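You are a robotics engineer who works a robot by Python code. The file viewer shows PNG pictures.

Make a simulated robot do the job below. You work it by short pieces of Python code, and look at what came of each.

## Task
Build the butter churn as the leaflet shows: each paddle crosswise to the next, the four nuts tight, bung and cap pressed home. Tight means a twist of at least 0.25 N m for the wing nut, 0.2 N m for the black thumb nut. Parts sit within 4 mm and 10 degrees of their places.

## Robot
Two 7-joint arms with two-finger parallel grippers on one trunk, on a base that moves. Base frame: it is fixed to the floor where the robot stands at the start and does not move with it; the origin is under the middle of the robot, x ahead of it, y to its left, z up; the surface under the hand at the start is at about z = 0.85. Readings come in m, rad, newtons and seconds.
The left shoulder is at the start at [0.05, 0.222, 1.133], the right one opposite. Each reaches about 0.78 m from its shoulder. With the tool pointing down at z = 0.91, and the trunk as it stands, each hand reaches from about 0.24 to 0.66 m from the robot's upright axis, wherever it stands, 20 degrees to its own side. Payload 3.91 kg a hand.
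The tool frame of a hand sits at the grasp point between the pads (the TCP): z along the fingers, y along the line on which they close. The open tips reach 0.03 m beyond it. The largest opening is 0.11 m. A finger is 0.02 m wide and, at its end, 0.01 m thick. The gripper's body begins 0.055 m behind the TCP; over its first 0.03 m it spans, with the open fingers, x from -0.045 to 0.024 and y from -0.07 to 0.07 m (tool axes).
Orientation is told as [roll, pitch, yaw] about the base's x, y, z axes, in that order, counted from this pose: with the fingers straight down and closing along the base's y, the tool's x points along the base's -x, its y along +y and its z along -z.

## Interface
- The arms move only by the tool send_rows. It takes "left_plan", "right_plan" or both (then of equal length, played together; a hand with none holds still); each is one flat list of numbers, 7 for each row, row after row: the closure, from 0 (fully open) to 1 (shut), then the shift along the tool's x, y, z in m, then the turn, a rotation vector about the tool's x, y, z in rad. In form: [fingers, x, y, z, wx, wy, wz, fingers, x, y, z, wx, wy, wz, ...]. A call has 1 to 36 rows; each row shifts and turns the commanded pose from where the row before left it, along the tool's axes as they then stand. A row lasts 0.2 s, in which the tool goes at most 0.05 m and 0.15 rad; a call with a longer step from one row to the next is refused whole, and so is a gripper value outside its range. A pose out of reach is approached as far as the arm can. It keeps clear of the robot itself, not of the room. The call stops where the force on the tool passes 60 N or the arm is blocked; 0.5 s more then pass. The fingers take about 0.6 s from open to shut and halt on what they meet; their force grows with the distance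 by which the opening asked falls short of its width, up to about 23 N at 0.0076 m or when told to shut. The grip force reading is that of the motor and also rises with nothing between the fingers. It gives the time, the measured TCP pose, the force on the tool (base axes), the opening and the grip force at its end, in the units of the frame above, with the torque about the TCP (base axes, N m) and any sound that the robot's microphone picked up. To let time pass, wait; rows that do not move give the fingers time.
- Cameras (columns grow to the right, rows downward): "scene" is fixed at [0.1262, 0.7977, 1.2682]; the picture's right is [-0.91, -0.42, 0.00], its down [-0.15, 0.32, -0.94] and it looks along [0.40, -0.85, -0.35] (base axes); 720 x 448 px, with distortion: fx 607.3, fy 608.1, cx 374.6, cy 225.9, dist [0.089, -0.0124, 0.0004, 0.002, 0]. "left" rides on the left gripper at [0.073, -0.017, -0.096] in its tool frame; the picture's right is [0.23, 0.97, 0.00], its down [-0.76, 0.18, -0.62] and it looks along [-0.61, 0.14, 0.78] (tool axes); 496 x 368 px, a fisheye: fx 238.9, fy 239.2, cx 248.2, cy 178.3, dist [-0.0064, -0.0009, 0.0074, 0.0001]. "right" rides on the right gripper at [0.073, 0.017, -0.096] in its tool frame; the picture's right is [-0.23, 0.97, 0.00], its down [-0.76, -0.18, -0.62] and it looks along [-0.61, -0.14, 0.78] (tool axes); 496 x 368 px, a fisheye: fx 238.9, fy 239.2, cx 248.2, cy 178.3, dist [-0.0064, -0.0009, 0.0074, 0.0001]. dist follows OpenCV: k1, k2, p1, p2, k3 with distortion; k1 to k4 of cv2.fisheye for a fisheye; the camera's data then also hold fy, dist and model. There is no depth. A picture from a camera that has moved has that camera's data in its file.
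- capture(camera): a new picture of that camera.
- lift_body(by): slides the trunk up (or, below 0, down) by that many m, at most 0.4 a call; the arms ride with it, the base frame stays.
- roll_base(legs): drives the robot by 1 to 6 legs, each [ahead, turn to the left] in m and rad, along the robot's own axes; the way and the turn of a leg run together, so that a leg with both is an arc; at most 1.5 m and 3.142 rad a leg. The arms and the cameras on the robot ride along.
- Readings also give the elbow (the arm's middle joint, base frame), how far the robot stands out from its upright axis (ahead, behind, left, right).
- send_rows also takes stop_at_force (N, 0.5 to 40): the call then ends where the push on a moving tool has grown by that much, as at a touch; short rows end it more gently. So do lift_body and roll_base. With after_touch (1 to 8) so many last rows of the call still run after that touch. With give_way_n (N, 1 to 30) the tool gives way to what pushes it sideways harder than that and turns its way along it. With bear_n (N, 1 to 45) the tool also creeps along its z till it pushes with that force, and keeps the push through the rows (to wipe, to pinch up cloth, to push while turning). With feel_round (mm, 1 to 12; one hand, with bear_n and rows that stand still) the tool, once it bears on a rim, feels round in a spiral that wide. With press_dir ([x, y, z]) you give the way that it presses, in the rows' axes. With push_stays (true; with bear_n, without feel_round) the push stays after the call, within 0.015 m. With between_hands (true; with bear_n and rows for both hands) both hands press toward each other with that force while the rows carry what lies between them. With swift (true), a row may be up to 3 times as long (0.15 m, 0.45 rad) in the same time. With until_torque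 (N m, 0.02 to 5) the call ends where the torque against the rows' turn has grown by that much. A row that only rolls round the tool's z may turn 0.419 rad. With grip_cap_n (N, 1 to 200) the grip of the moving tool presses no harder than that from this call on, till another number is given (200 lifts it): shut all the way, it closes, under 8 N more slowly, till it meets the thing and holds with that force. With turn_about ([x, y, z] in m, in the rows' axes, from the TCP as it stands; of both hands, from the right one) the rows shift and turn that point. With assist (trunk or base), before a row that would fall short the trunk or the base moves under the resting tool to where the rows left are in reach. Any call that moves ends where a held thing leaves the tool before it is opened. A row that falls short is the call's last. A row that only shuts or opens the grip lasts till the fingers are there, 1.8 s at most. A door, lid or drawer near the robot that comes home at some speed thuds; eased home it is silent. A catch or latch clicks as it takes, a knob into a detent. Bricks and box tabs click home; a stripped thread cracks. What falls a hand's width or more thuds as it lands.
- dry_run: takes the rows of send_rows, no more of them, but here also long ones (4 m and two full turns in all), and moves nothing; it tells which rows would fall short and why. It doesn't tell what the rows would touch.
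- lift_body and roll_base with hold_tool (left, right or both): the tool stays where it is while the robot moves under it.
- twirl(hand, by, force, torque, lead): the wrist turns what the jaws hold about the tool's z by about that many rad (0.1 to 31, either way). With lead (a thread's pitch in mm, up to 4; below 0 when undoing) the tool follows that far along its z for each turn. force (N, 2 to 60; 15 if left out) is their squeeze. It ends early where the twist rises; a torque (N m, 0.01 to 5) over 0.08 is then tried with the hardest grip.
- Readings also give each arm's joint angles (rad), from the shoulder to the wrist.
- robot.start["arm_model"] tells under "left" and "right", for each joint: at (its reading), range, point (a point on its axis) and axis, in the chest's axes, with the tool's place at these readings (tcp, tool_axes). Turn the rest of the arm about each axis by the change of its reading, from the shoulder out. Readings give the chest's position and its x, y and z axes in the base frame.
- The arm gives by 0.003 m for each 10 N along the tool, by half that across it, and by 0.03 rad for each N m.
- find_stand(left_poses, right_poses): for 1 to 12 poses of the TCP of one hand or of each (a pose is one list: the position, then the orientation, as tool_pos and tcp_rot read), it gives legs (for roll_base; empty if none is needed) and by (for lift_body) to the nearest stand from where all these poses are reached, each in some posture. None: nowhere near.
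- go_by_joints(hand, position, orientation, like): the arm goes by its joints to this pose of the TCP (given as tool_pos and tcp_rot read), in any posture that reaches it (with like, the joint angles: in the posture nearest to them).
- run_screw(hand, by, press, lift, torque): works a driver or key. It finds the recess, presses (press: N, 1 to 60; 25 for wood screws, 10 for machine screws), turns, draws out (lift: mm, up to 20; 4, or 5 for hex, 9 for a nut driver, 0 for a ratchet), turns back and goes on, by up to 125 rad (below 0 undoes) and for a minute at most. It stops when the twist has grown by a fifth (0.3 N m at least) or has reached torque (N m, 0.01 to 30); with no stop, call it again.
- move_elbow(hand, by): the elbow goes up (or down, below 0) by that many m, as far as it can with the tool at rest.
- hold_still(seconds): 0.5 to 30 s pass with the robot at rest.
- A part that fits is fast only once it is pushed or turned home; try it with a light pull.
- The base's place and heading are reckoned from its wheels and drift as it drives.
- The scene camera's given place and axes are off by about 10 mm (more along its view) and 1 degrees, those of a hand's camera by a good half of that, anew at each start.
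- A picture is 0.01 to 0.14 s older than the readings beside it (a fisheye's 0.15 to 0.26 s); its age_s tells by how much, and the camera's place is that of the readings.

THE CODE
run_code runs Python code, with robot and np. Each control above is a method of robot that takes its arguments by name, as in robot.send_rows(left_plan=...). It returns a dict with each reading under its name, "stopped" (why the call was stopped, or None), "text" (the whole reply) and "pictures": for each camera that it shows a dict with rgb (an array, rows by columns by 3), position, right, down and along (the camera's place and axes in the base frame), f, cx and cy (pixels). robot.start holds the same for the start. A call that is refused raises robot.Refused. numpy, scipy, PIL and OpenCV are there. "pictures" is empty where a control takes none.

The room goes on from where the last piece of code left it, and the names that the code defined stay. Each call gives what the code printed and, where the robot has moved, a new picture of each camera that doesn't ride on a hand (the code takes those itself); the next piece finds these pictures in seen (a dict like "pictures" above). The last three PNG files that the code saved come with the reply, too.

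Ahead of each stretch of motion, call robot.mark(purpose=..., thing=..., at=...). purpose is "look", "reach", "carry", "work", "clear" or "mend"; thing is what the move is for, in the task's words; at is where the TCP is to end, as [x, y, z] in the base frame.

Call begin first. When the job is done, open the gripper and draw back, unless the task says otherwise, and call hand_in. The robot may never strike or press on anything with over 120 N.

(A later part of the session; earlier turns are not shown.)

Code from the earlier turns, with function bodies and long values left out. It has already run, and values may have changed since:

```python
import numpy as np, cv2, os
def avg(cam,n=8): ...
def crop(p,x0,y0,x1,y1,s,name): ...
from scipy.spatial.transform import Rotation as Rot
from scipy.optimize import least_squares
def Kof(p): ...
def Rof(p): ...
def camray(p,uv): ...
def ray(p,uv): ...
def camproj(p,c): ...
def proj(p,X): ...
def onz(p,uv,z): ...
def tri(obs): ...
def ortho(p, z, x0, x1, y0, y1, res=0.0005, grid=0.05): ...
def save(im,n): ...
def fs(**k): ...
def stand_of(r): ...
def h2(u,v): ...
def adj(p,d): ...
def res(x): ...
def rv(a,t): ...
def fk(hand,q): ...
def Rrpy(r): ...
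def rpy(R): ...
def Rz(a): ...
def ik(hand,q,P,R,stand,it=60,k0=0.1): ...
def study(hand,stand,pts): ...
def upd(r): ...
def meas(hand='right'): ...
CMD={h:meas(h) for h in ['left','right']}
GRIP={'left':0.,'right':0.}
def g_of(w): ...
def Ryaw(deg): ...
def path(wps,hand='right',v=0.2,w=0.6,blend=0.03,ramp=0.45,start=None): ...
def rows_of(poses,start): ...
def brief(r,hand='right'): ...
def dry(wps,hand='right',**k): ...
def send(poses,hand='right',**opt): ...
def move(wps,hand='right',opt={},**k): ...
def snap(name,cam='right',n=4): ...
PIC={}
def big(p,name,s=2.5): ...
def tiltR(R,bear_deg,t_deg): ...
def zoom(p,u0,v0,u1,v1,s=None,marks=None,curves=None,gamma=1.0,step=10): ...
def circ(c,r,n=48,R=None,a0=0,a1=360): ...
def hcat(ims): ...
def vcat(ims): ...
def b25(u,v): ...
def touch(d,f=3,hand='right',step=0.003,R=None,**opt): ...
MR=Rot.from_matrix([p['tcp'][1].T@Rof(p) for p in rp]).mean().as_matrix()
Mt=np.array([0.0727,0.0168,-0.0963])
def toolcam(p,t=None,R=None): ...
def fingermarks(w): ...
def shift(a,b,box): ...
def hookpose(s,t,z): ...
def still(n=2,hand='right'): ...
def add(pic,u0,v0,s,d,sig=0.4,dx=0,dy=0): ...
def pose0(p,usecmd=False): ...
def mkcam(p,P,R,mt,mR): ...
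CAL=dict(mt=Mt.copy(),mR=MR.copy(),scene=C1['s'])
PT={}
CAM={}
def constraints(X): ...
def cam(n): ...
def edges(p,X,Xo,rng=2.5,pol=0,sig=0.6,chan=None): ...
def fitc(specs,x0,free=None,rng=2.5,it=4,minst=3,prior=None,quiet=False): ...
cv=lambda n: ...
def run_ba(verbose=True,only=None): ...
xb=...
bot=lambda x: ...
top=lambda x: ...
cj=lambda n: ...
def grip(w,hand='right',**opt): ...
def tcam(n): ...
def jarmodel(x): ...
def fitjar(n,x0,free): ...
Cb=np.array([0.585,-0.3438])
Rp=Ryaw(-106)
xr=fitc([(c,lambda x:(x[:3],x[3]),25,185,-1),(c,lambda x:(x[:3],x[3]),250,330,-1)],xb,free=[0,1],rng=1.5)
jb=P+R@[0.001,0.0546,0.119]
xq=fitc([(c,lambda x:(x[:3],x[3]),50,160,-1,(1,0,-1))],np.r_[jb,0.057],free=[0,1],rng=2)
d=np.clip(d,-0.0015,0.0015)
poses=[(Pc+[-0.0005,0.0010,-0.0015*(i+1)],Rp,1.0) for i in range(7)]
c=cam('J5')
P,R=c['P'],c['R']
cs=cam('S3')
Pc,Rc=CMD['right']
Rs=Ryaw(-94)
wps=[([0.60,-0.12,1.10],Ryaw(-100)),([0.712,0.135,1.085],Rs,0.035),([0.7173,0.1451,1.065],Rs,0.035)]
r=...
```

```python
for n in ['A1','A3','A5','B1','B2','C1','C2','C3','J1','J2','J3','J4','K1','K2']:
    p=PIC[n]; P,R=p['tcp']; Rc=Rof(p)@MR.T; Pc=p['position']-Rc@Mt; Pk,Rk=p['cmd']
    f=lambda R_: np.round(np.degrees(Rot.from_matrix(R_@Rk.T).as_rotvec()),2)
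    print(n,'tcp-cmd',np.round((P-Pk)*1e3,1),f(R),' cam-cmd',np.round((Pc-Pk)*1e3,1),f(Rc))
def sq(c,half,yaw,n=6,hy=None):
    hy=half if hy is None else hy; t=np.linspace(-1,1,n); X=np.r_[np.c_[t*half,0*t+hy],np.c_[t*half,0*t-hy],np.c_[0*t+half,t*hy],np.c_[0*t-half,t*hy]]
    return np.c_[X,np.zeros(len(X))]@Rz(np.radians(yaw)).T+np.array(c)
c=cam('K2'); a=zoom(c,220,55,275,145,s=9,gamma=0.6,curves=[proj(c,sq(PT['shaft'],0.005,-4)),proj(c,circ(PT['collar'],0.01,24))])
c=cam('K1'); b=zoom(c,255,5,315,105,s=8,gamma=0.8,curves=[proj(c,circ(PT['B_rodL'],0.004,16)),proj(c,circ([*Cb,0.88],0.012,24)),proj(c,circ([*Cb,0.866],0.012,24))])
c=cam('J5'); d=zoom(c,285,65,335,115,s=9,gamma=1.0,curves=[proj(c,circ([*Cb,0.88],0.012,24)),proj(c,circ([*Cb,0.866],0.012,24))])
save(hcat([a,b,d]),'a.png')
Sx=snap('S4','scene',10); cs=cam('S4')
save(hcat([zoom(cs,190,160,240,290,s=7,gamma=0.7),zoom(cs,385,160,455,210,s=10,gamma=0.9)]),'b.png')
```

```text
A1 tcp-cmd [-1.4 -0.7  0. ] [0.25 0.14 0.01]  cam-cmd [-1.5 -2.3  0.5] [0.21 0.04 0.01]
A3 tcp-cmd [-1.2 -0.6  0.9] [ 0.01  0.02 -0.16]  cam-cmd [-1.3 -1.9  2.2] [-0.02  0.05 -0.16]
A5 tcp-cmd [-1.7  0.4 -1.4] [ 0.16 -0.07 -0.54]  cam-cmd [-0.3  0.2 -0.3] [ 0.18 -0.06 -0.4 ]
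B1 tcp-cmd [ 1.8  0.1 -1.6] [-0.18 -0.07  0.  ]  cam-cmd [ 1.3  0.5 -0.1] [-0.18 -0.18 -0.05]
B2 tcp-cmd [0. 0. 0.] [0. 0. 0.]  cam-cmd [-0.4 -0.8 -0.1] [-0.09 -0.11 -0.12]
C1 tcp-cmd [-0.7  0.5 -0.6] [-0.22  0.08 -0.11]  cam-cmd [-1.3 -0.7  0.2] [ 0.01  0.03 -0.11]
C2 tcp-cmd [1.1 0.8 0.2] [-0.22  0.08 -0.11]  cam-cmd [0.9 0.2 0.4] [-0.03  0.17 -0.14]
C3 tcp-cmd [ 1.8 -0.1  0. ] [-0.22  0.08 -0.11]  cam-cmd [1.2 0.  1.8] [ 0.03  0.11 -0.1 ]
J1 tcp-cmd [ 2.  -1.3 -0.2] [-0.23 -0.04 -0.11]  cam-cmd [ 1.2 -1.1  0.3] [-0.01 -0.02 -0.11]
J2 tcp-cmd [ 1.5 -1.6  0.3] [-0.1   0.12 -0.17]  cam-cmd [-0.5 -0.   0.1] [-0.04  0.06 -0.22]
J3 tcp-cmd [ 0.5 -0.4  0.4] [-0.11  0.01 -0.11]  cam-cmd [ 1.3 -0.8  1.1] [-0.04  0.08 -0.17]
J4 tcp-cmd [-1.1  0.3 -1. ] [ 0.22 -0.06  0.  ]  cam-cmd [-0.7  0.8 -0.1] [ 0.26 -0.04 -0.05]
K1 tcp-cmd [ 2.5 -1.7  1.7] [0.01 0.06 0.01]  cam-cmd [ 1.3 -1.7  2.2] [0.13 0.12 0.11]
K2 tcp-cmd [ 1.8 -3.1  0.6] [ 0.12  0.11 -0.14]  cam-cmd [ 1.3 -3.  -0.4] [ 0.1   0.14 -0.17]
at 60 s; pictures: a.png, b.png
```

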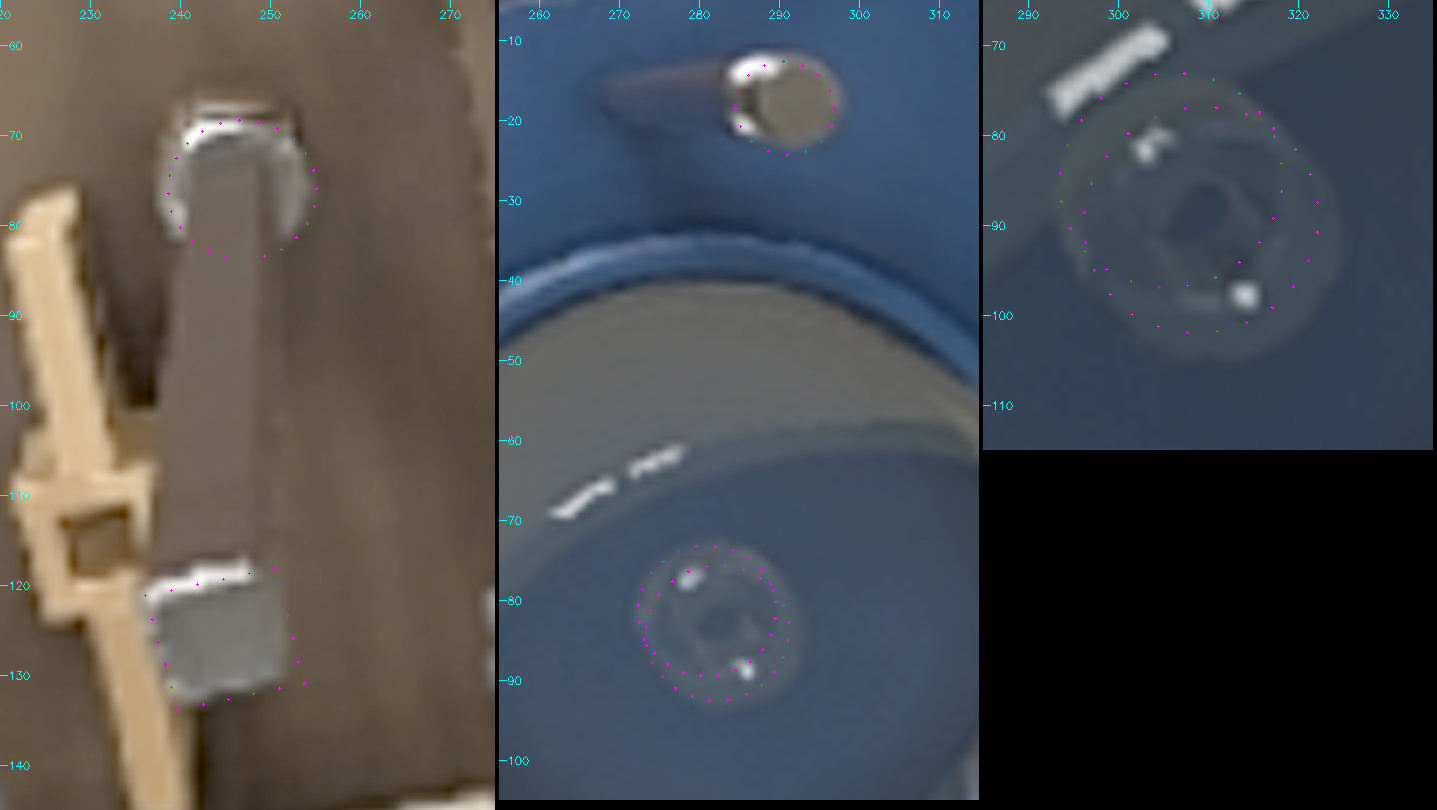

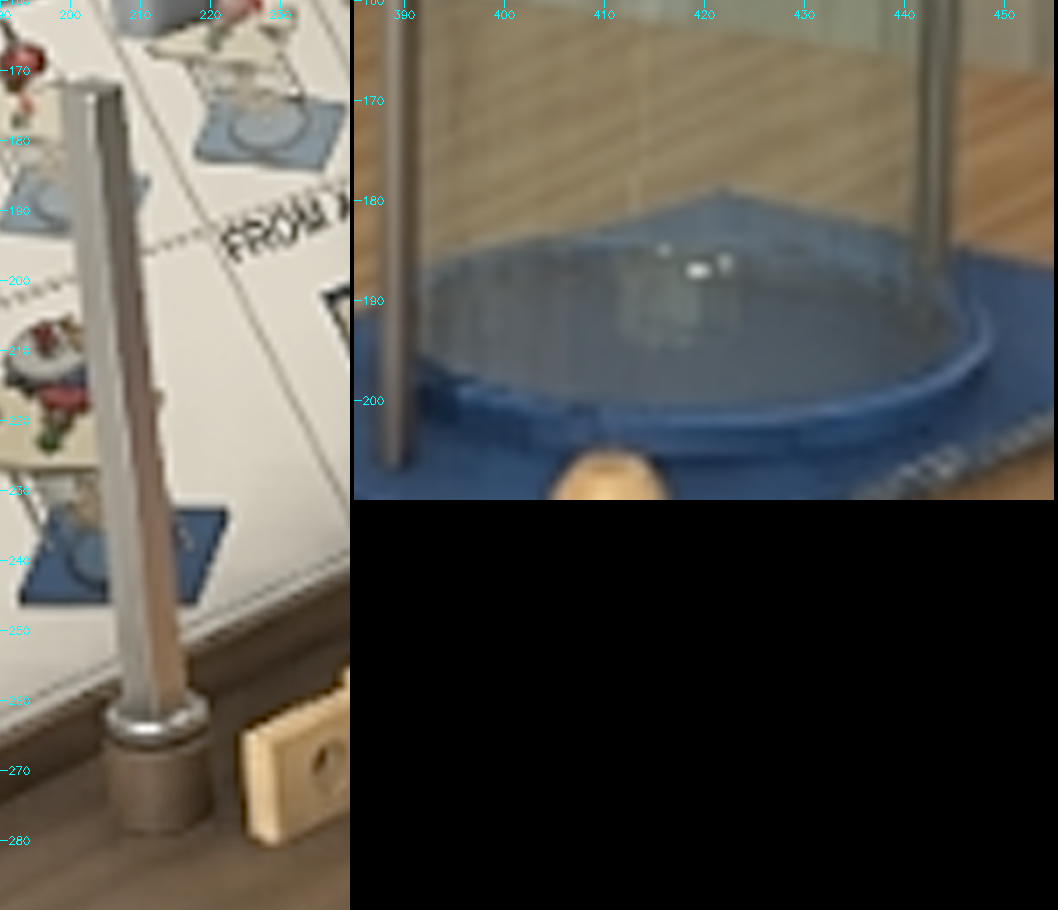

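```python
def sync(n,kp=0.7,kr=0.45):
    p=PIC[n]; P,R=pose0(p); Pk,Rk=CMD['right']
    P2=Pk+kp*(P-Pk); R2=Rot.from_rotvec(kr*Rot.from_matrix(R@Rk.T).as_rotvec()).as_matrix()@Rk
    CMD['right']=(P2,R2); CAM[n]=mkcam(p,P2,R2,CAL['mt'],CAL['mR']); return CAM[n]
def look(n,k=6,**kw): snap(n,n=k); return sync(n,**kw)
def send(poses,hand='right',quiet=False,**opt):
    for i in range(0,len(poses),36):
        ch=poses[i:i+36]; P0_,R0_=CMD[hand]
        r=upd(robot.send_rows(**{hand+'_plan':rows_of(ch,CMD[hand])},**opt))
        GRIP[hand]=float(ch[-1][2]); Pm,Rm=meas(hand)
        if 'bear_n' in opt or 'give_way_n' in opt:
            CMD[hand]=(Pm,ch[-1][1] if not r['stopped'] else Rm)
        elif r['stopped']:
            L=np.array([P0_]+[c[0] for c in ch]); best=None
            for j in range(len(ch)):
                d=L[j+1]-L[j]; t=np.clip((Pm-L[j])@d/max(d@d,1e-12),0,1); Q=L[j]+t*d; e=np.linalg.norm(Q-Pm)+0.1*Rot.from_matrix(ch[j][1]@Rm.T).magnitude()
                if best is None or e<best[0]: best=(e,Q,ch[j][1])
            same=Rot.from_matrix(ch[-1][1]@R0_.T).magnitude()<0.01
            CMD[hand]=((best[1]+Pm)/2,ch[-1][1] if same else Rm)
        else: CMD[hand]=(ch[-1][0],ch[-1][1])
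        if r['stopped']: break
    brief(r,hand)
    print('    meas-cmd mm',np.round((Pm-CMD[hand][0])*1e3,1),'deg',np.round(np.degrees(Rot.from_matrix(Rm@CMD[hand][1].T).as_rotvec()),2))
    return r
def brief(r,hand='right'):
    print('t',r.get('t'),'pos',r[hand+'_tool_pos'],'rpy',np.round(np.degrees(r[hand+'_tcp_rot']),1),'F',r[hand+'_force'],'T',r[hand+'_wrist_torque'],'w',r[hand+'_grip_width'],'gf',r[hand+'_grasp_force'],'q',np.round(r[hand+'_joint angles'],2),end='')
    known=('t:','left_','right_','trunk travel','robot x','stands out','chest ','at ','right joints allow')
    ex=[l.replace("the force on the tool changed by as much as was asked; the commanded pose now lies on the row's line, as far along as the tool got",'touch') for l in r['text'].split('\n') if l.strip() and not l.startswith(known)]
    if ex: print('\n   >>',' | '.join(ex),end='')
c=sync('K2',0.9,0.6)
top=onz(c,(244.3,125.3),1.0212); col=onz(c,(246.0,75.3),0.879); print(top,col)
Pg=np.r_[(top[:2]*0.7+col[:2]*0.3),1.009]
r=move([(Pg+[0,0,0.03],Rs,0.028),(Pg,Rs,0.022)],v=0.1)
r=grip(0); snap('K3')
robot.mark(purpose='carry',thing='shaft',at=[0.585,-0.344,1.02])
r=move([(Pg+[0,0,0.03],Rs,None,0.06),(Pg+[-0.005,-0.004,0.06],Rs)],v=0.12)
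c=look('K4'); snap('S5','scene',8); cs=cam('S5')
save(hcat([zoom(cam('K3'),215,50,285,160,s=7,gamma=0.6),zoom(c,215,50,285,160,s=7,gamma=0.6),zoom(cs,185,160,245,290,s=6,gamma=0.7)]),'a.png')
```

```text
[0.7169 0.1461 1.0212] [0.7161 0.1463 0.879 ]
t 61.9 pos [0.7181, 0.1474, 1.0086] rpy [ -0.1   0.1 -94.1] F [0.4, 0.1, -0.6] T [0.0, 0.02, 0.0] w 0.0223 gf 0.1 q [ 1.31  0.92 -1.15  0.79 -1.83  1.61 -0.69]    meas-cmd mm [ 1.5  1.2 -0.4] deg [ 0.07  0.11 -0.14]
t 62.5 pos [0.718, 0.1473, 1.0086] rpy [ -0.2   0.1 -94.1] F [-1.0, 0.5, 0.4] T [-0.01, 0.04, 0.0] w 0.0099 gf 22.7 q [ 1.31  0.92 -1.15  0.79 -1.83  1.61 -0.69]    meas-cmd mm [ 1.4  1.1 -0.4] deg [ 0.07  0.22 -0.14]
t 64.2 pos [0.7135, 0.1421, 1.0703] rpy [ -0.1   0.1 -94.1] F [-0.4, -0.9, -1.8] T [0.01, 0.0, 0.04] w 0.0099 gf 23.2 q [ 1.42  0.95 -1.14  0.86 -1.84  1.74 -0.66]    meas-cmd mm [ 1.9 -0.1  1.3] deg [ 0.07  0.11 -0.14]
at 64 s; pictures: scene, a.png
```

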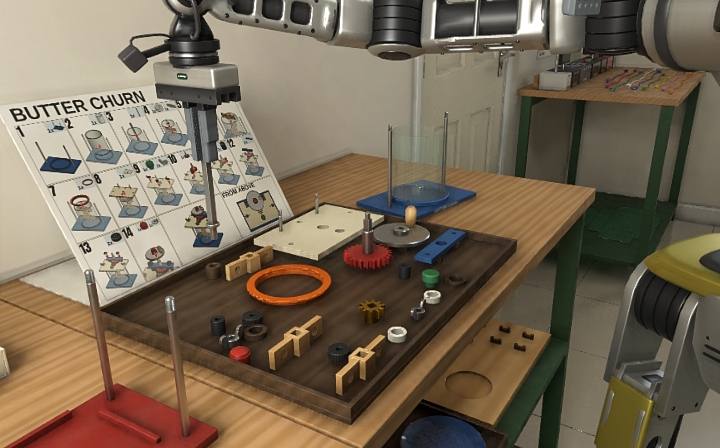

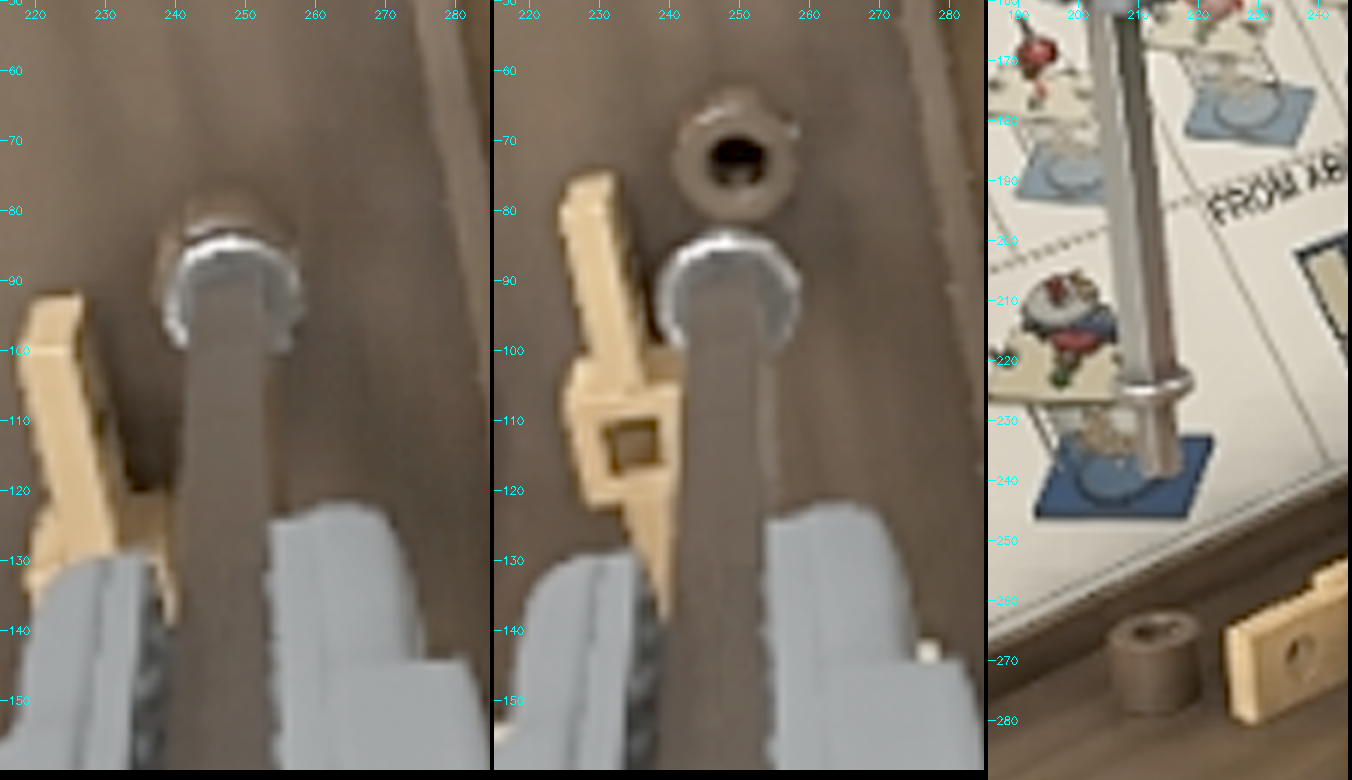

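```python
xc=fitc([(tcam('K4'),lambda x:(x[:3],x[3]),-110,110,-1)],[0,0,0.131,0.01],free=[0,1,3],rng=2)
tipT=np.array([xc[0]*1.15,xc[1]*1.15,0.1525])
Cj=np.array([0.5855,-0.3440])
Pp=np.r_[Cj,0]-Rp@tipT; Pp[2]=1.05
wps=[([0.68,0.10,1.12],Rs),([0.62,-0.10,1.19],Ryaw(-100)),([0.59,-0.30,1.205],Rp),(Pp+[0,0,0.135],Rp),(Pp,Rp,None,0.15)]
r=dry(wps)
if 'every row' in r['text']:
    r=move(wps); c=look('K5',10); snap('S6','scene',10); cs=cam('S6'); P,R=CMD['right']
    save(hcat([zoom(c,220,50,280,120,s=11,gamma=0.9,curves=[proj(c,circ([*Cj,0.883],0.013,24)),proj(c,circ([*Cj,0.866],0.013,24)),proj(c,circ(P+R@xc[:3],xc[3],24))]),zoom(cs,395,150,440,205,s=14,gamma=0.9,marks=proj(cs,[P+R@tipT,[*Cj,0.883]]))]),'a.png')
```

```text
fit [-0.0025 -0.0006  0.131   0.0105] n 44 med px 0.11
22 rows; every row is in reach
t 69.0 pos [0.5876, -0.3419, 1.0486] rpy [  -0.1   -0.3 -105.8] F [0.1, -0.3, -1.4] T [-0.02, -0.02, 0.01] w 0.0099 gf 22.9 q [ 1.31  2.32 -1.54  1.5  -1.38  1.43 -1.15]    meas-cmd mm [ 0.6 -0.4 -1.4] deg [-0.24  0.19  0.17]
at 69 s; pictures: scene, a.png
```

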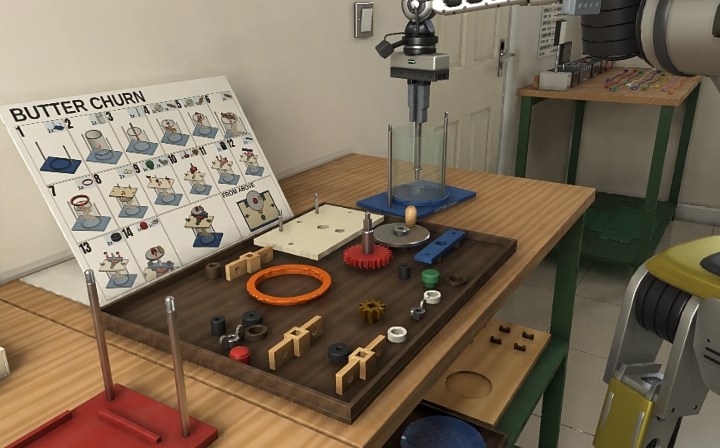

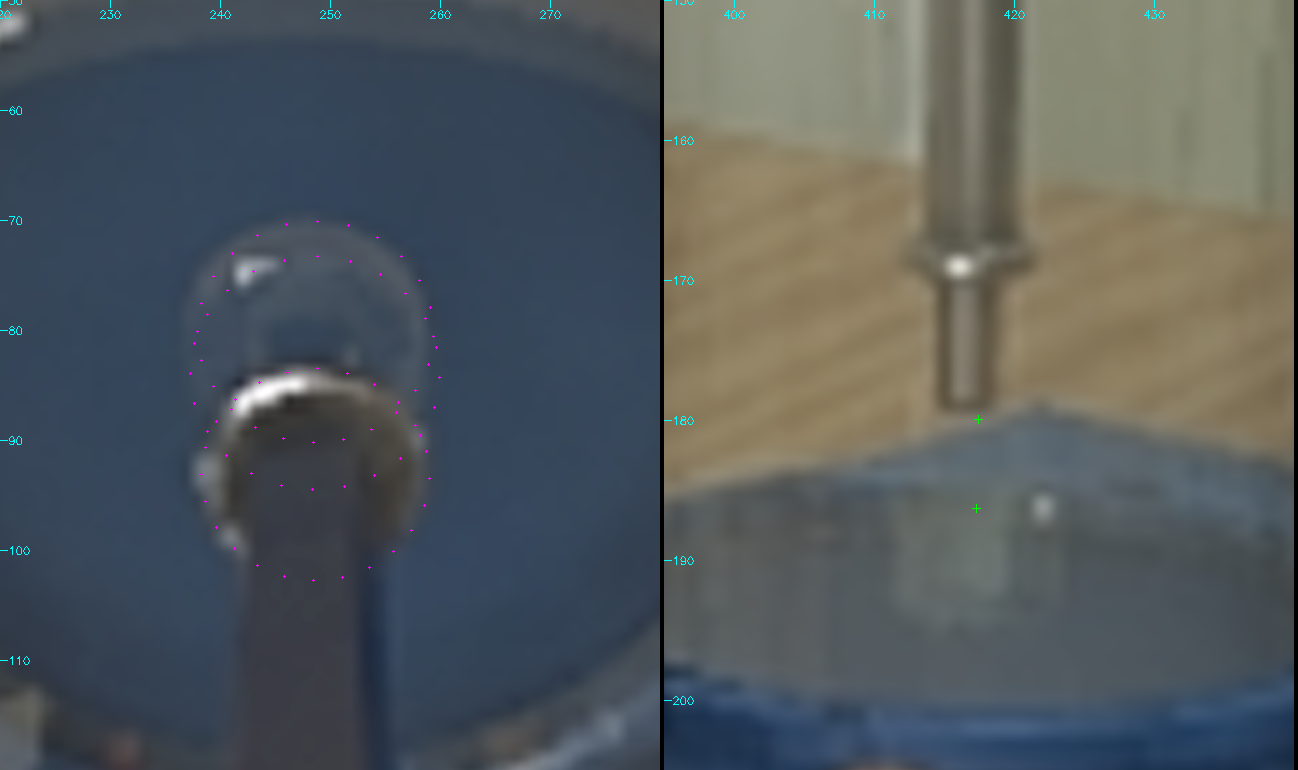

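```python
P,R=CMD['right']; d=R@[-0.0006,-0.0005,0]
poses=[(P+d+[0,0,-0.004*(i+1)],Rp,1.0) for i in range(9)]
r=send(poses,stop_at_force=6)
snap('K6'); c=cam('K6'); snap('S7','scene',10); cs=cam('S7')
save(hcat([zoom(c,220,50,280,120,s=9,gamma=0.9),zoom(cs,395,150,440,205,s=12,gamma=0.9)]),'a.png')
```

```text
t 71.6 pos [0.5865, -0.3417, 1.0199] rpy [  -0.2   -0.4 -105.9] F [-1.6, -0.3, 0.3] T [-0.09, 0.16, 0.0] w 0.0099 gf 23.1 q [ 1.34  2.3  -1.64  1.5  -1.4   1.34 -1.15]
   >> stopped in row 9 (right hand): touch    meas-cmd mm [-0.   0.1  0. ] deg [-0.34  0.28  0.06]
at 72 s; pictures: scene, a.png
```

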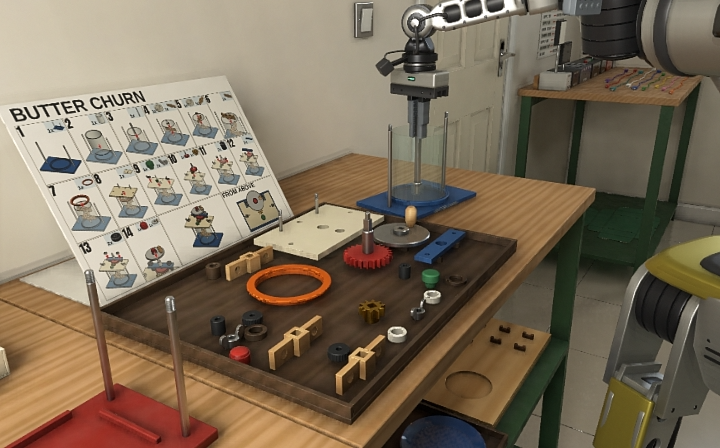

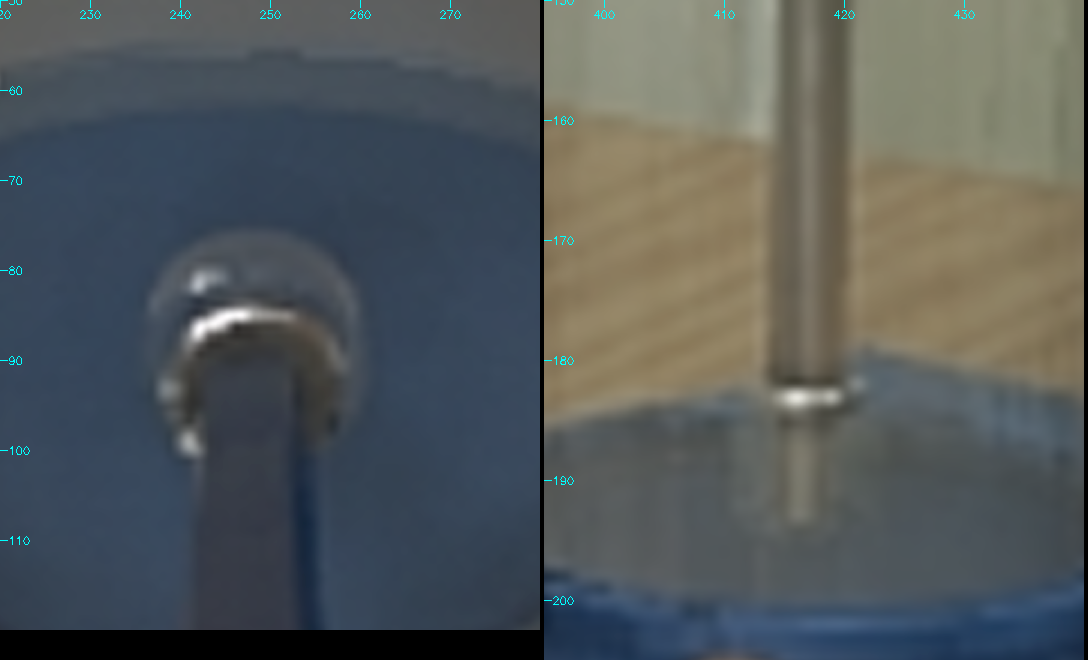

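```python
def release(w,up,wps=(),v=0.15,ease=0.0,**k):
    P,R=CMD['right']; P=P+[0,0,ease]; GRIP['right']=g_of(w)
    return send([(P,R,g_of(w)),(P,R,g_of(w))]+path([(P+[0,0,up],R)]+list(wps),start=(P,R),v=v,**k))
robot.mark(purpose='clear',thing='shaft',at=[0.586,-0.342,1.08])
P,R=CMD['right']; CMD['right']=(P,Rp)
r=release(0.026,0.06); c=look('K7')
a=zoom(c,215,60,285,160,s=8,gamma=0.7,curves=[proj(c,sq([*Cj,1.032],0.005,-16))])
robot.mark(purpose='reach',thing='first paddle',at=[0.682,0.100,0.896])
Pa=PT['pad3']
wps=[([0.60,-0.25,1.10],Ryaw(-102),0.04),([0.67,0.06,1.02],Rs),([Pa[0],Pa[1],0.94],Rs)]
r=dry(wps)
if 'every row' in r['text']:
    r=move(wps); c=look('P1')
    b=zoom(c,190,30,300,220,s=4.5,gamma=0.8,curves=[proj(c,sq(Pa,0.01,-4)),proj(c,sq(Pa,0.005,-4)),proj(c,sq(Pa,0.004,-4,hy=0.047))])
    save(hcat([a,b]),'a.png')
```

```text
t 73.6 pos [0.5871, -0.3408, 1.0773] rpy [   0.2    0.1 -105.9] F [-1.3, 1.0, -0.3] T [-0.02, -0.02, -0.02] w 0.0256 gf 0.1 q [ 1.25  2.34 -1.46  1.5  -1.34  1.47 -1.16]    meas-cmd mm [ 0.6  1.  -2.6] deg [-0.01 -0.24  0.12]
16 rows; every row is in reach
t 77.4 pos [0.6822, 0.0997, 0.9386] rpy [  0.1   0.1 -94.2] F [0.5, 0.9, 0.3] T [-0.03, -0.01, 0.03] w 0.0403 gf 0.0 q [ 1.09  1.14 -1.18  1.15 -1.73  1.44 -0.54]    meas-cmd mm [-0.1 -0.4 -1.4] deg [ 0.11 -0.12 -0.19]
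at 77 s; pictures: scene, a.png
```

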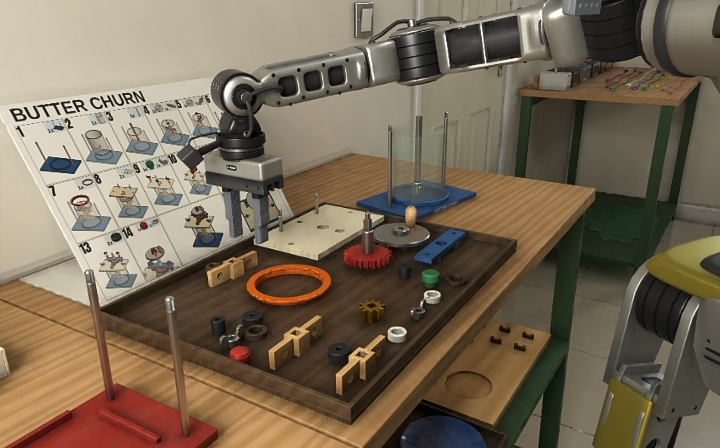

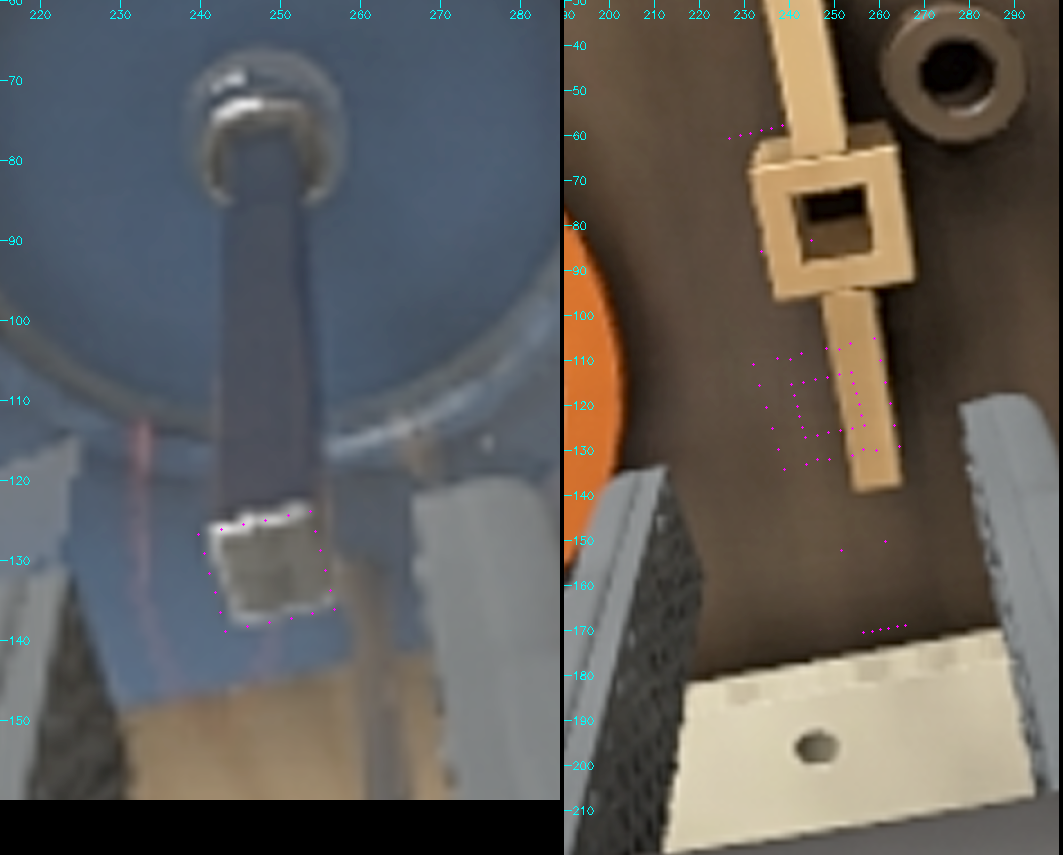

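```python
S8=snap('S8','scene',10)
save(vcat([zoom(PIC['S7'],190,190,480,400,s=3),zoom(S8,190,190,480,400,s=3)]),'a.png')
big(PIC['P1'],'b.png',2)
print(r['text'])
```

```text
t: 77.4
left_tool_pos: [0.131, 0.4478, 1.2763]
left_tcp_rot: [-0.005, -0.001, 0.983]
left_force: [-0.3, -0.1, -0.2]
left_wrist_torque: [0.01, -0.02, -0.01]
left_grip_width: 0.1101
left_grasp_force: 0.0
left_joint angles: [2.149, 0.532, -1.623, 1.436, -1.098, 1.866, -2.173]
left_elbow: [-0.1407, 0.4253, 1.3727]
right_tool_pos: [0.6822, 0.0997, 0.9386]
right_tcp_rot: [0.002, 0.002, -1.644]
right_force: [0.5, 0.9, 0.3]
right_wrist_torque: [-0.03, -0.01, 0.03]
right_grip_width: 0.0403
right_grasp_force: 0.0
right_joint angles: [1.086, 1.141, -1.18, 1.15, -1.728, 1.438, -0.539]
right_elbow: [0.5031, -0.1209, 1.17]
right joints allow a turn about the tool's z of: [3.491, -2.443]
trunk travel left (down, up): [-0.471, 0.011]
robot x, y, heading: [-0.0028, -0.0032, 0.978]
stands out: [0.56, 0.293, 0.42, 0.571]
chest position: [-0.0, -0.0003, 1.2283]
chest axes: [[0.5581, 0.8298, 0.0], [-0.8298, 0.5581, 0.0], [0.0, 0.0, 1.0]]
at 77 s; pictures: a.png, b.png
```

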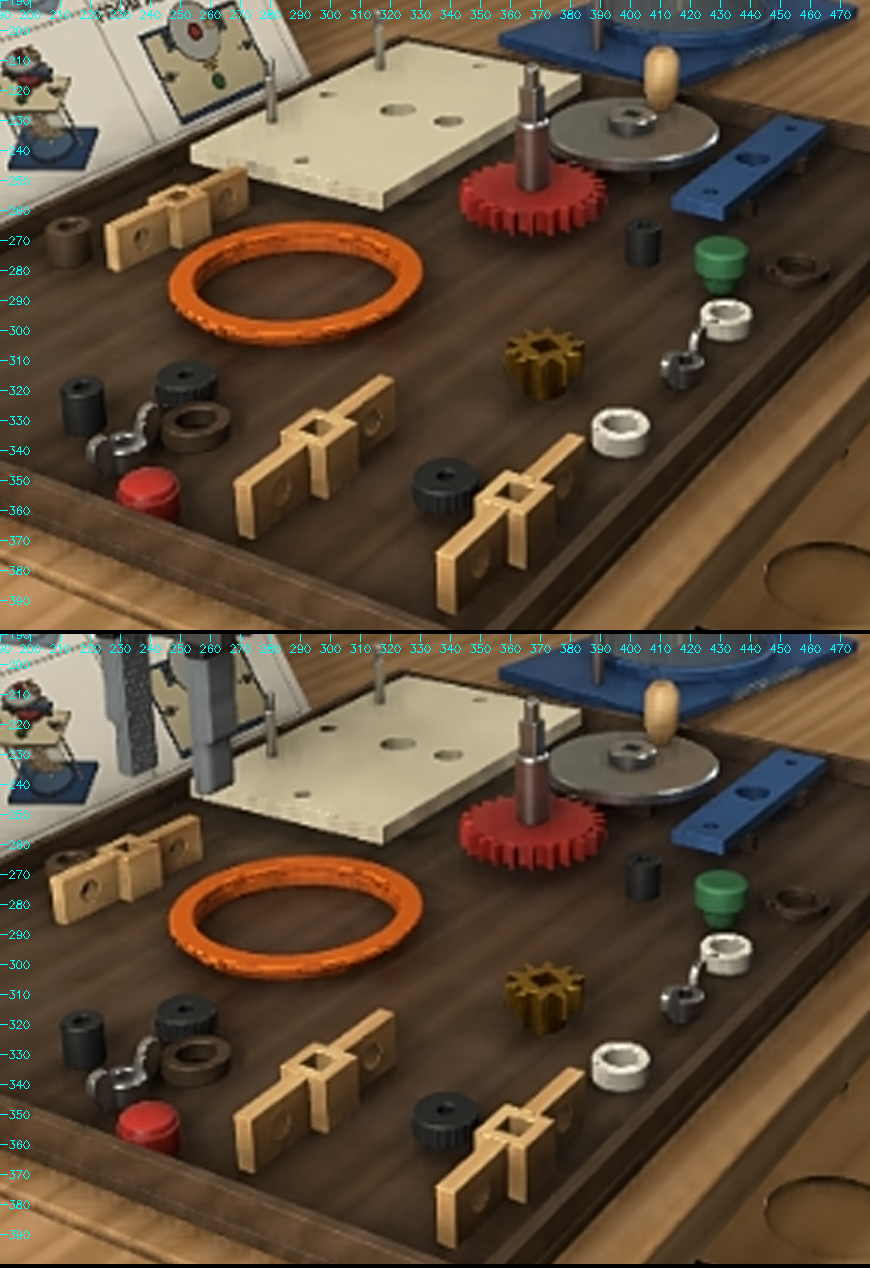

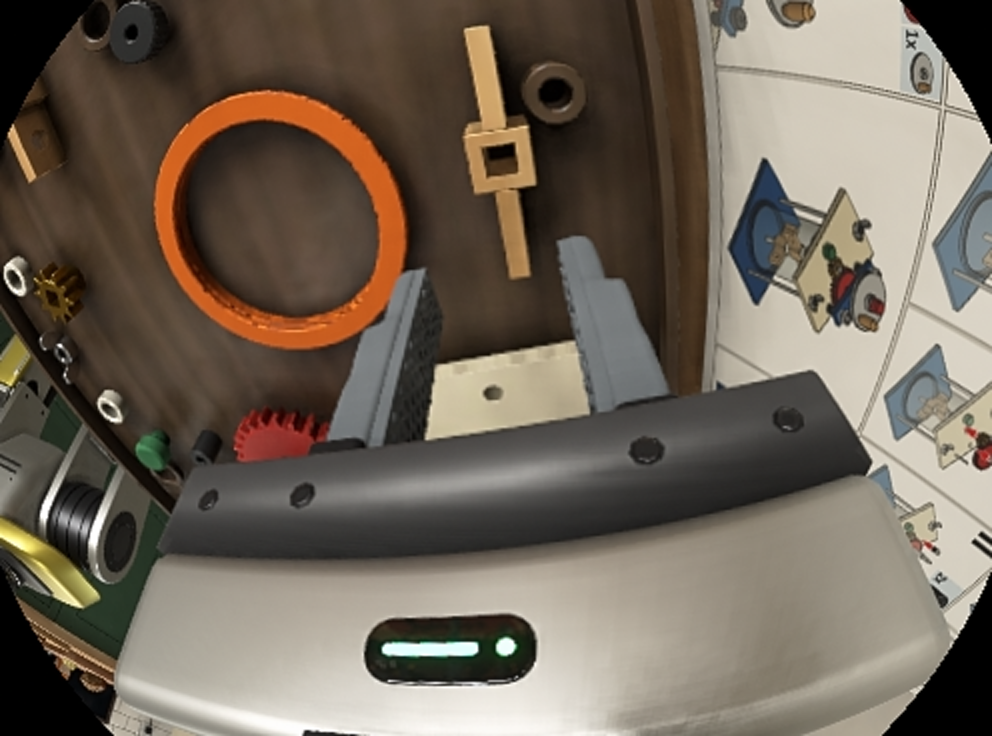

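```python
def fitg(specs,x0,free=None,rng=2.5,it=5,minst=3,prior=None,quiet=False):
    """specs: (cam, f(x,dr)->samples along one smooth edge, pol[,chan])."""
    x=np.array(x0,float); free=list(range(len(x))) if free is None else free
    for k in range(it):
        E=[edges(sp[0],sp[1](x,0),sp[1](x,0.0005),rng if k<it-2 else min(rng,1.3),sp[2],chan=sp[3] if len(sp)>3 else None) for sp in specs]
        def res(y):
            xx=x.copy(); xx[free]=y
            o=[(np.sum((proj(sp[0],sp[1](xx,0))-e[0])*e[1],1))[e[2]>minst] for sp,e in zip(specs,E)]
            if prior: o.append(np.array(prior(xx))*0.3)
            return np.concatenate(o)
        s=least_squares(res,x[free],loss='cauchy',f_scale=0.4,x_scale=0.001); x[free]=s.x
    if not quiet: print('fit',np.round(x,4),'n',len(s.fun),'med px',np.round(np.median(np.abs(s.fun)),2))
    return x
def seg(a,b,nrm,n=8):
    """an edge in a part's frame (x[:3], yaw x[3]); a, b: functions of x or constants"""
    def f(x,dr):
        A=np.array(a(x) if callable(a) else a,float); B=np.array(b(x) if callable(b) else b,float)
        X=A+np.linspace(0,1,n)[:,None]*(B-A)+dr*np.array(nrm,float)
        return X@Rz(x[3]).T+x[:3]
    return f
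def show(c,specs,x,box,s=None,gamma=0.8,extra=()):
    return zoom(c,*box,s=s,gamma=gamma,curves=[proj(c,sp[1](x,0)) for sp in specs]+[proj(c,e) for e in extra])
def padspecs(c,z=True):
    # x: centre of the hub's top, yaw, hub half, hole half, blade half thickness; blade along the part's y
    S=[]
    for s in(-1,1):
        S.append((c,seg(lambda x,s=s:(s*x[4],-0.008,0),lambda x,s=s:(s*x[4],0.008,0),(s,0,0)),-1))
        S.append((c,seg(lambda x,s=s:(s*x[5],-0.0035,0),lambda x,s=s:(s*x[5],0.0035,0),(s,0,0),5),1))
        S.append((c,seg(lambda x,s=s:(-0.0035,s*x[5],0),lambda x,s=s:(0.0035,s*x[5],0),(0,s,0),5),1))
        for t in(-1,1): S.append((c,seg(lambda x,s=s,t=t:(s*x[6],t*0.014,-0.001),lambda x,s=s,t=t:(s*x[6],t*0.043,-0.001),(s,0,0)),-1))
    return S
c=cam('P1'); h=onz(c,(249.7,79.6),0.8809); print(h)
sp=padspecs(c); xp=fitg(sp,[*h,np.radians(-8),0.011,0.0056,0.004],free=[0,1,3,4,5,6],rng=3); print(np.degrees(xp[3]))
xs=fitc([(c,lambda x:(x[:3],x[3]),0,360,1)],[*onz(c,(277,46),0.874),0.0055],free=[0,1,3])
print('blade ends',onz(c,[(259,138.3),h2(477,27)],0.88))
fing=lambda P,R,w,z:[P*[1,1,0]+[0,0,z]+R@[x,s*(w/2+y),0] for s in(-1,1) for x in np.linspace(-0.01,0.01,6) for y in(0,0.01)]
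Rg=Ryaw(np.degrees(xp[3])-90); Pg=np.r_[xp[:2],0.897]+Rg@[-0.003,0,0]
save(show(c,sp,xp,(215,5,305,150),s=6,extra=[circ(xs[:3],0.011),fing(Pg,Rg,0.027,0.874)]),'a.png')
```

```text
[0.6922 0.1296 0.8809]
fit [ 0.6922  0.1295  0.8809 -0.1313  0.011   0.0056  0.004 ] n 68 med px 0.11
-7.520835135906348
fit [0.7169 0.1463 0.874  0.0058] n 72 med px 0.1
blade ends [[0.6853 0.0823 0.88  ]
 [0.6988 0.176  0.88  ]]
at 77 s; pictures: a.png
```

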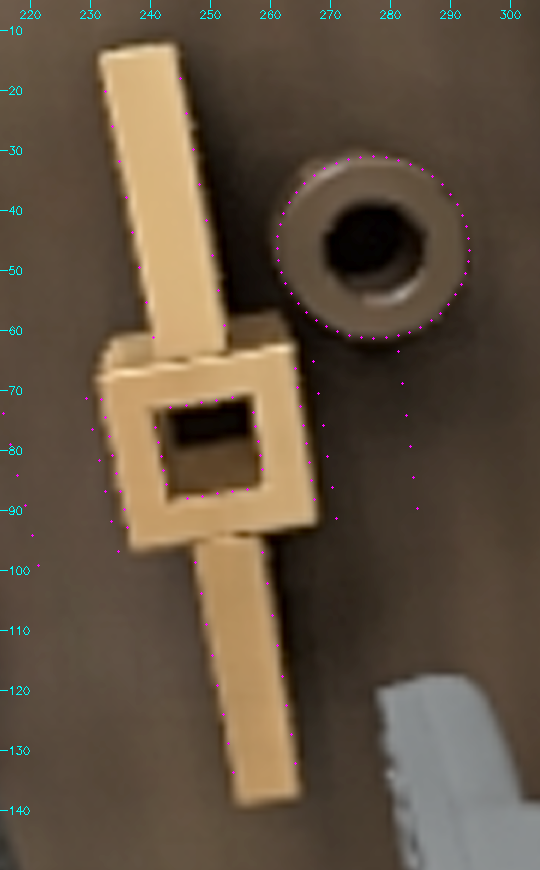

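```python
robot.mark(purpose='reach',thing='first paddle',at=[0.692,0.125,0.897])
Pg=np.r_[xp[:2],0.897]+Rg@[-0.0045,0,0]
r=move([(Pg+[0,0,0.025],Rg,0.029),(Pg,Rg,0.028)],v=0.08,ramp=0.35)
r=grip(0); snap('P2')
def padtool(n,z=0.016,x0=0.0045):
    # pseudo-world whose axes are the tool's, turned so that z is up and the blade lies along y
    c=mkcam(PIC[n],np.zeros(3),Ryaw(-90),CAL['mt'],CAL['mR']); sp=[s for i,s in enumerate(padspecs(c)) if i in(1,2,6,7,4,9)]
    x=fitg(sp,[0,x0,-z,0,0.011,0.0056,0.004],free=[0,1,3],rng=2.5)
    return x,show(c,sp,x,(215,70,285,190),s=6)
x2,i2=padtool('P2')
robot.mark(purpose='carry',thing='first paddle',at=[0.585,-0.348,0.99])
save(i2,'a.png')
```

```text
t 79.2 pos [0.6922, 0.1247, 0.8954] rpy [ -0.3   0.1 -97.5] F [-0.4, -0.6, 0.7] T [-0.01, -0.01, 0.0] w 0.0284 gf 0.1 q [ 1.07  0.98 -1.19  0.92 -1.75  1.37 -0.56]    meas-cmd mm [ 0.6 -0.4 -1.6] deg [0.16 0.33 0.  ]
t 79.8 pos [0.6922, 0.1249, 0.8956] rpy [ -0.3   0.1 -97.5] F [-0.3, 0.6, 0.2] T [0.0, 0.03, 0.01] w 0.021 gf 23.0 q [ 1.07  0.98 -1.19  0.92 -1.75  1.37 -0.56]    meas-cmd mm [ 0.6 -0.2 -1.4] deg [0.15 0.27 0.  ]
fit [-0.0004  0.0035 -0.016  -0.0012  0.011   0.0056  0.004 ] n 34 med px 0.12
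at 80 s; pictures: scene, a.png
```

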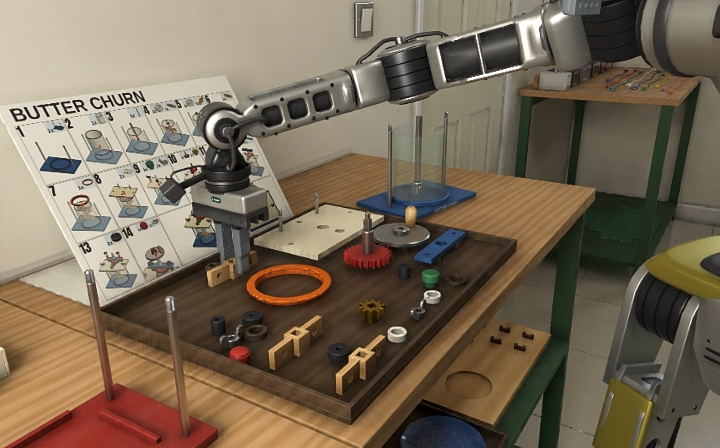

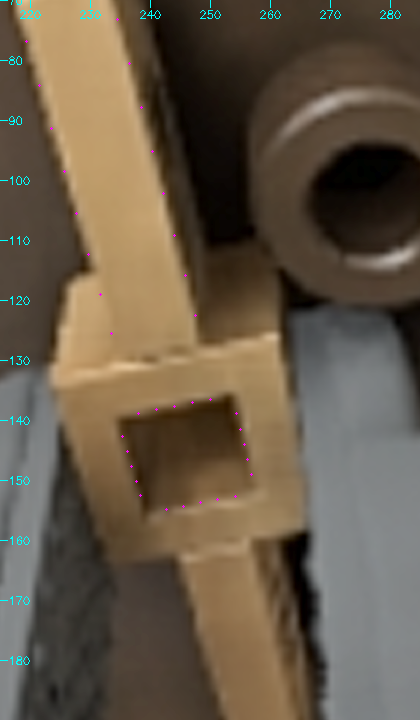

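```python
def shaftfit(c,x0,z=1.032,free=(0,1,3),h=0.0047):
    sp=[(c,seg(lambda x,s=s:(s*x[4],-0.003,0),lambda x,s=s:(s*x[4],0.003,0),(s,0,0),5),0) for s in(-1,1)]+[(c,seg(lambda x,s=s:(-0.003,s*x[4],0),lambda x,s=s:(0.003,s*x[4],0),(0,s,0),5),0) for s in(-1,1)]
    return sp
print('K7 top',onz(cam('K7'),(248.7,130.6),1.032))
hole=np.array([0.0042,-0.0003,0.0147])
Pp=np.r_[0.5853,-0.3444,0]-Rp@hole; Pp[2]=1.082
W=Pp+Rp@[0.005,-0.032,0]
wps=[(Pg+[0,0,0.035],Rg,None,0.1),([0.665,0.06,1.0],Ryaw(-99)),([0.575,-0.2,1.095],Ryaw(-104)),(W,Rp)]
r=dry(wps)
if 'every row' in r['text']:
    r=move(wps); c=look('P3',8)
    x3,i3=padtool('P3',z=0.0147)
    save(hcat([i3,zoom(c,255,90,325,160,s=10,gamma=0.8,curves=[proj(c,sq([0.5853,-0.3444,1.032],0.005,-16))])]),'a.png')
```

```text
K7 top [ 0.586  -0.3435  1.032 ]
18 rows; every row is in reach
t 83.8 pos [0.5557, -0.3364, 1.0816] rpy [   0.2    0.  -105.8] F [0.4, -0.3, 0.6] T [-0.02, 0.0, -0.02] w 0.0212 gf 23.1 q [ 1.25  2.44 -1.46  1.64 -1.34  1.45 -1.12]    meas-cmd mm [ 0.7 -1.5 -0.4] deg [-0.06 -0.22  0.17]
fit [-0.0003  0.0042 -0.0147  0.0037  0.011   0.0056  0.004 ] n 32 med px 0.2
at 84 s; pictures: scene, a.png
```

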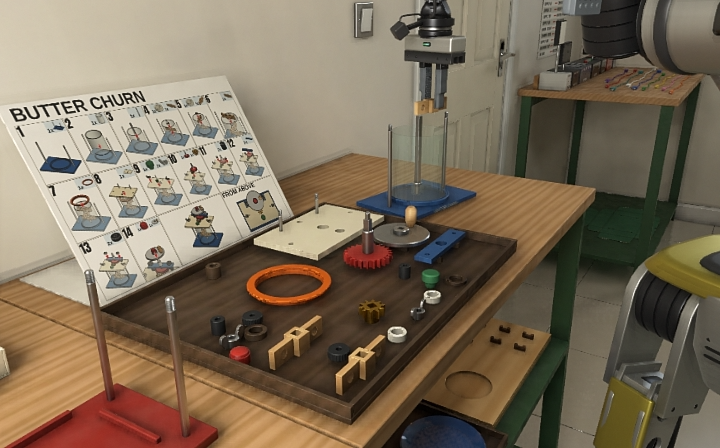

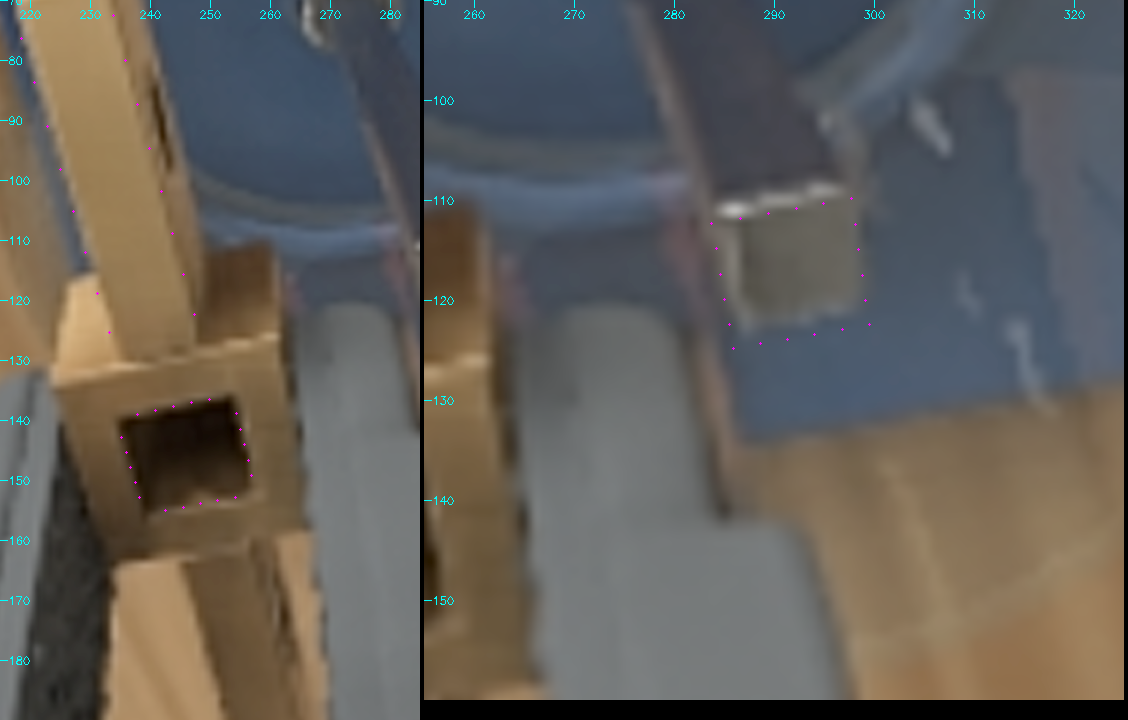

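```python
T=onz(c,(291.8,116.5),1.032); print(T)
def place_over(T,holeT,z,R):
    P=np.r_[T[:2],0]-R@holeT; P[2]=z; return P
holeb=np.array([0.0042,-0.0003,0.040])
Pp=place_over(T,holeb,1.078,Rp)
r=move([(Pp+[0,0,0.002],Rp),(Pp,Rp)],v=0.08,ramp=0.3)
r=touch([0,0,-0.020],f=3,step=0.0025)
```

```text
[ 0.5856 -0.3438  1.032 ]
t 85.1 pos [0.5841, -0.3494, 1.0792] rpy [   0.2    0.1 -105.7] F [-0.3, 0.0, -0.2] T [-0.01, -0.02, 0.02] w 0.0212 gf 22.3 q [ 1.24  2.35 -1.46  1.48 -1.33  1.47 -1.18]    meas-cmd mm [-0.7 -1.5  1.2] deg [ 0.01 -0.18  0.29]
t 87.1 pos [0.5849, -0.3473, 1.0575] rpy [   0.2    0.1 -105.7] F [-0.6, 0.5, 0.3] T [-0.01, -0.02, -0.02] w 0.0212 gf 22.8 q [ 1.26  2.34 -1.52  1.49 -1.35  1.41 -1.18]    meas-cmd mm [ 0.1  0.6 -0.5] deg [ 0.01 -0.18  0.29]
at 87 s; pictures: scene
```

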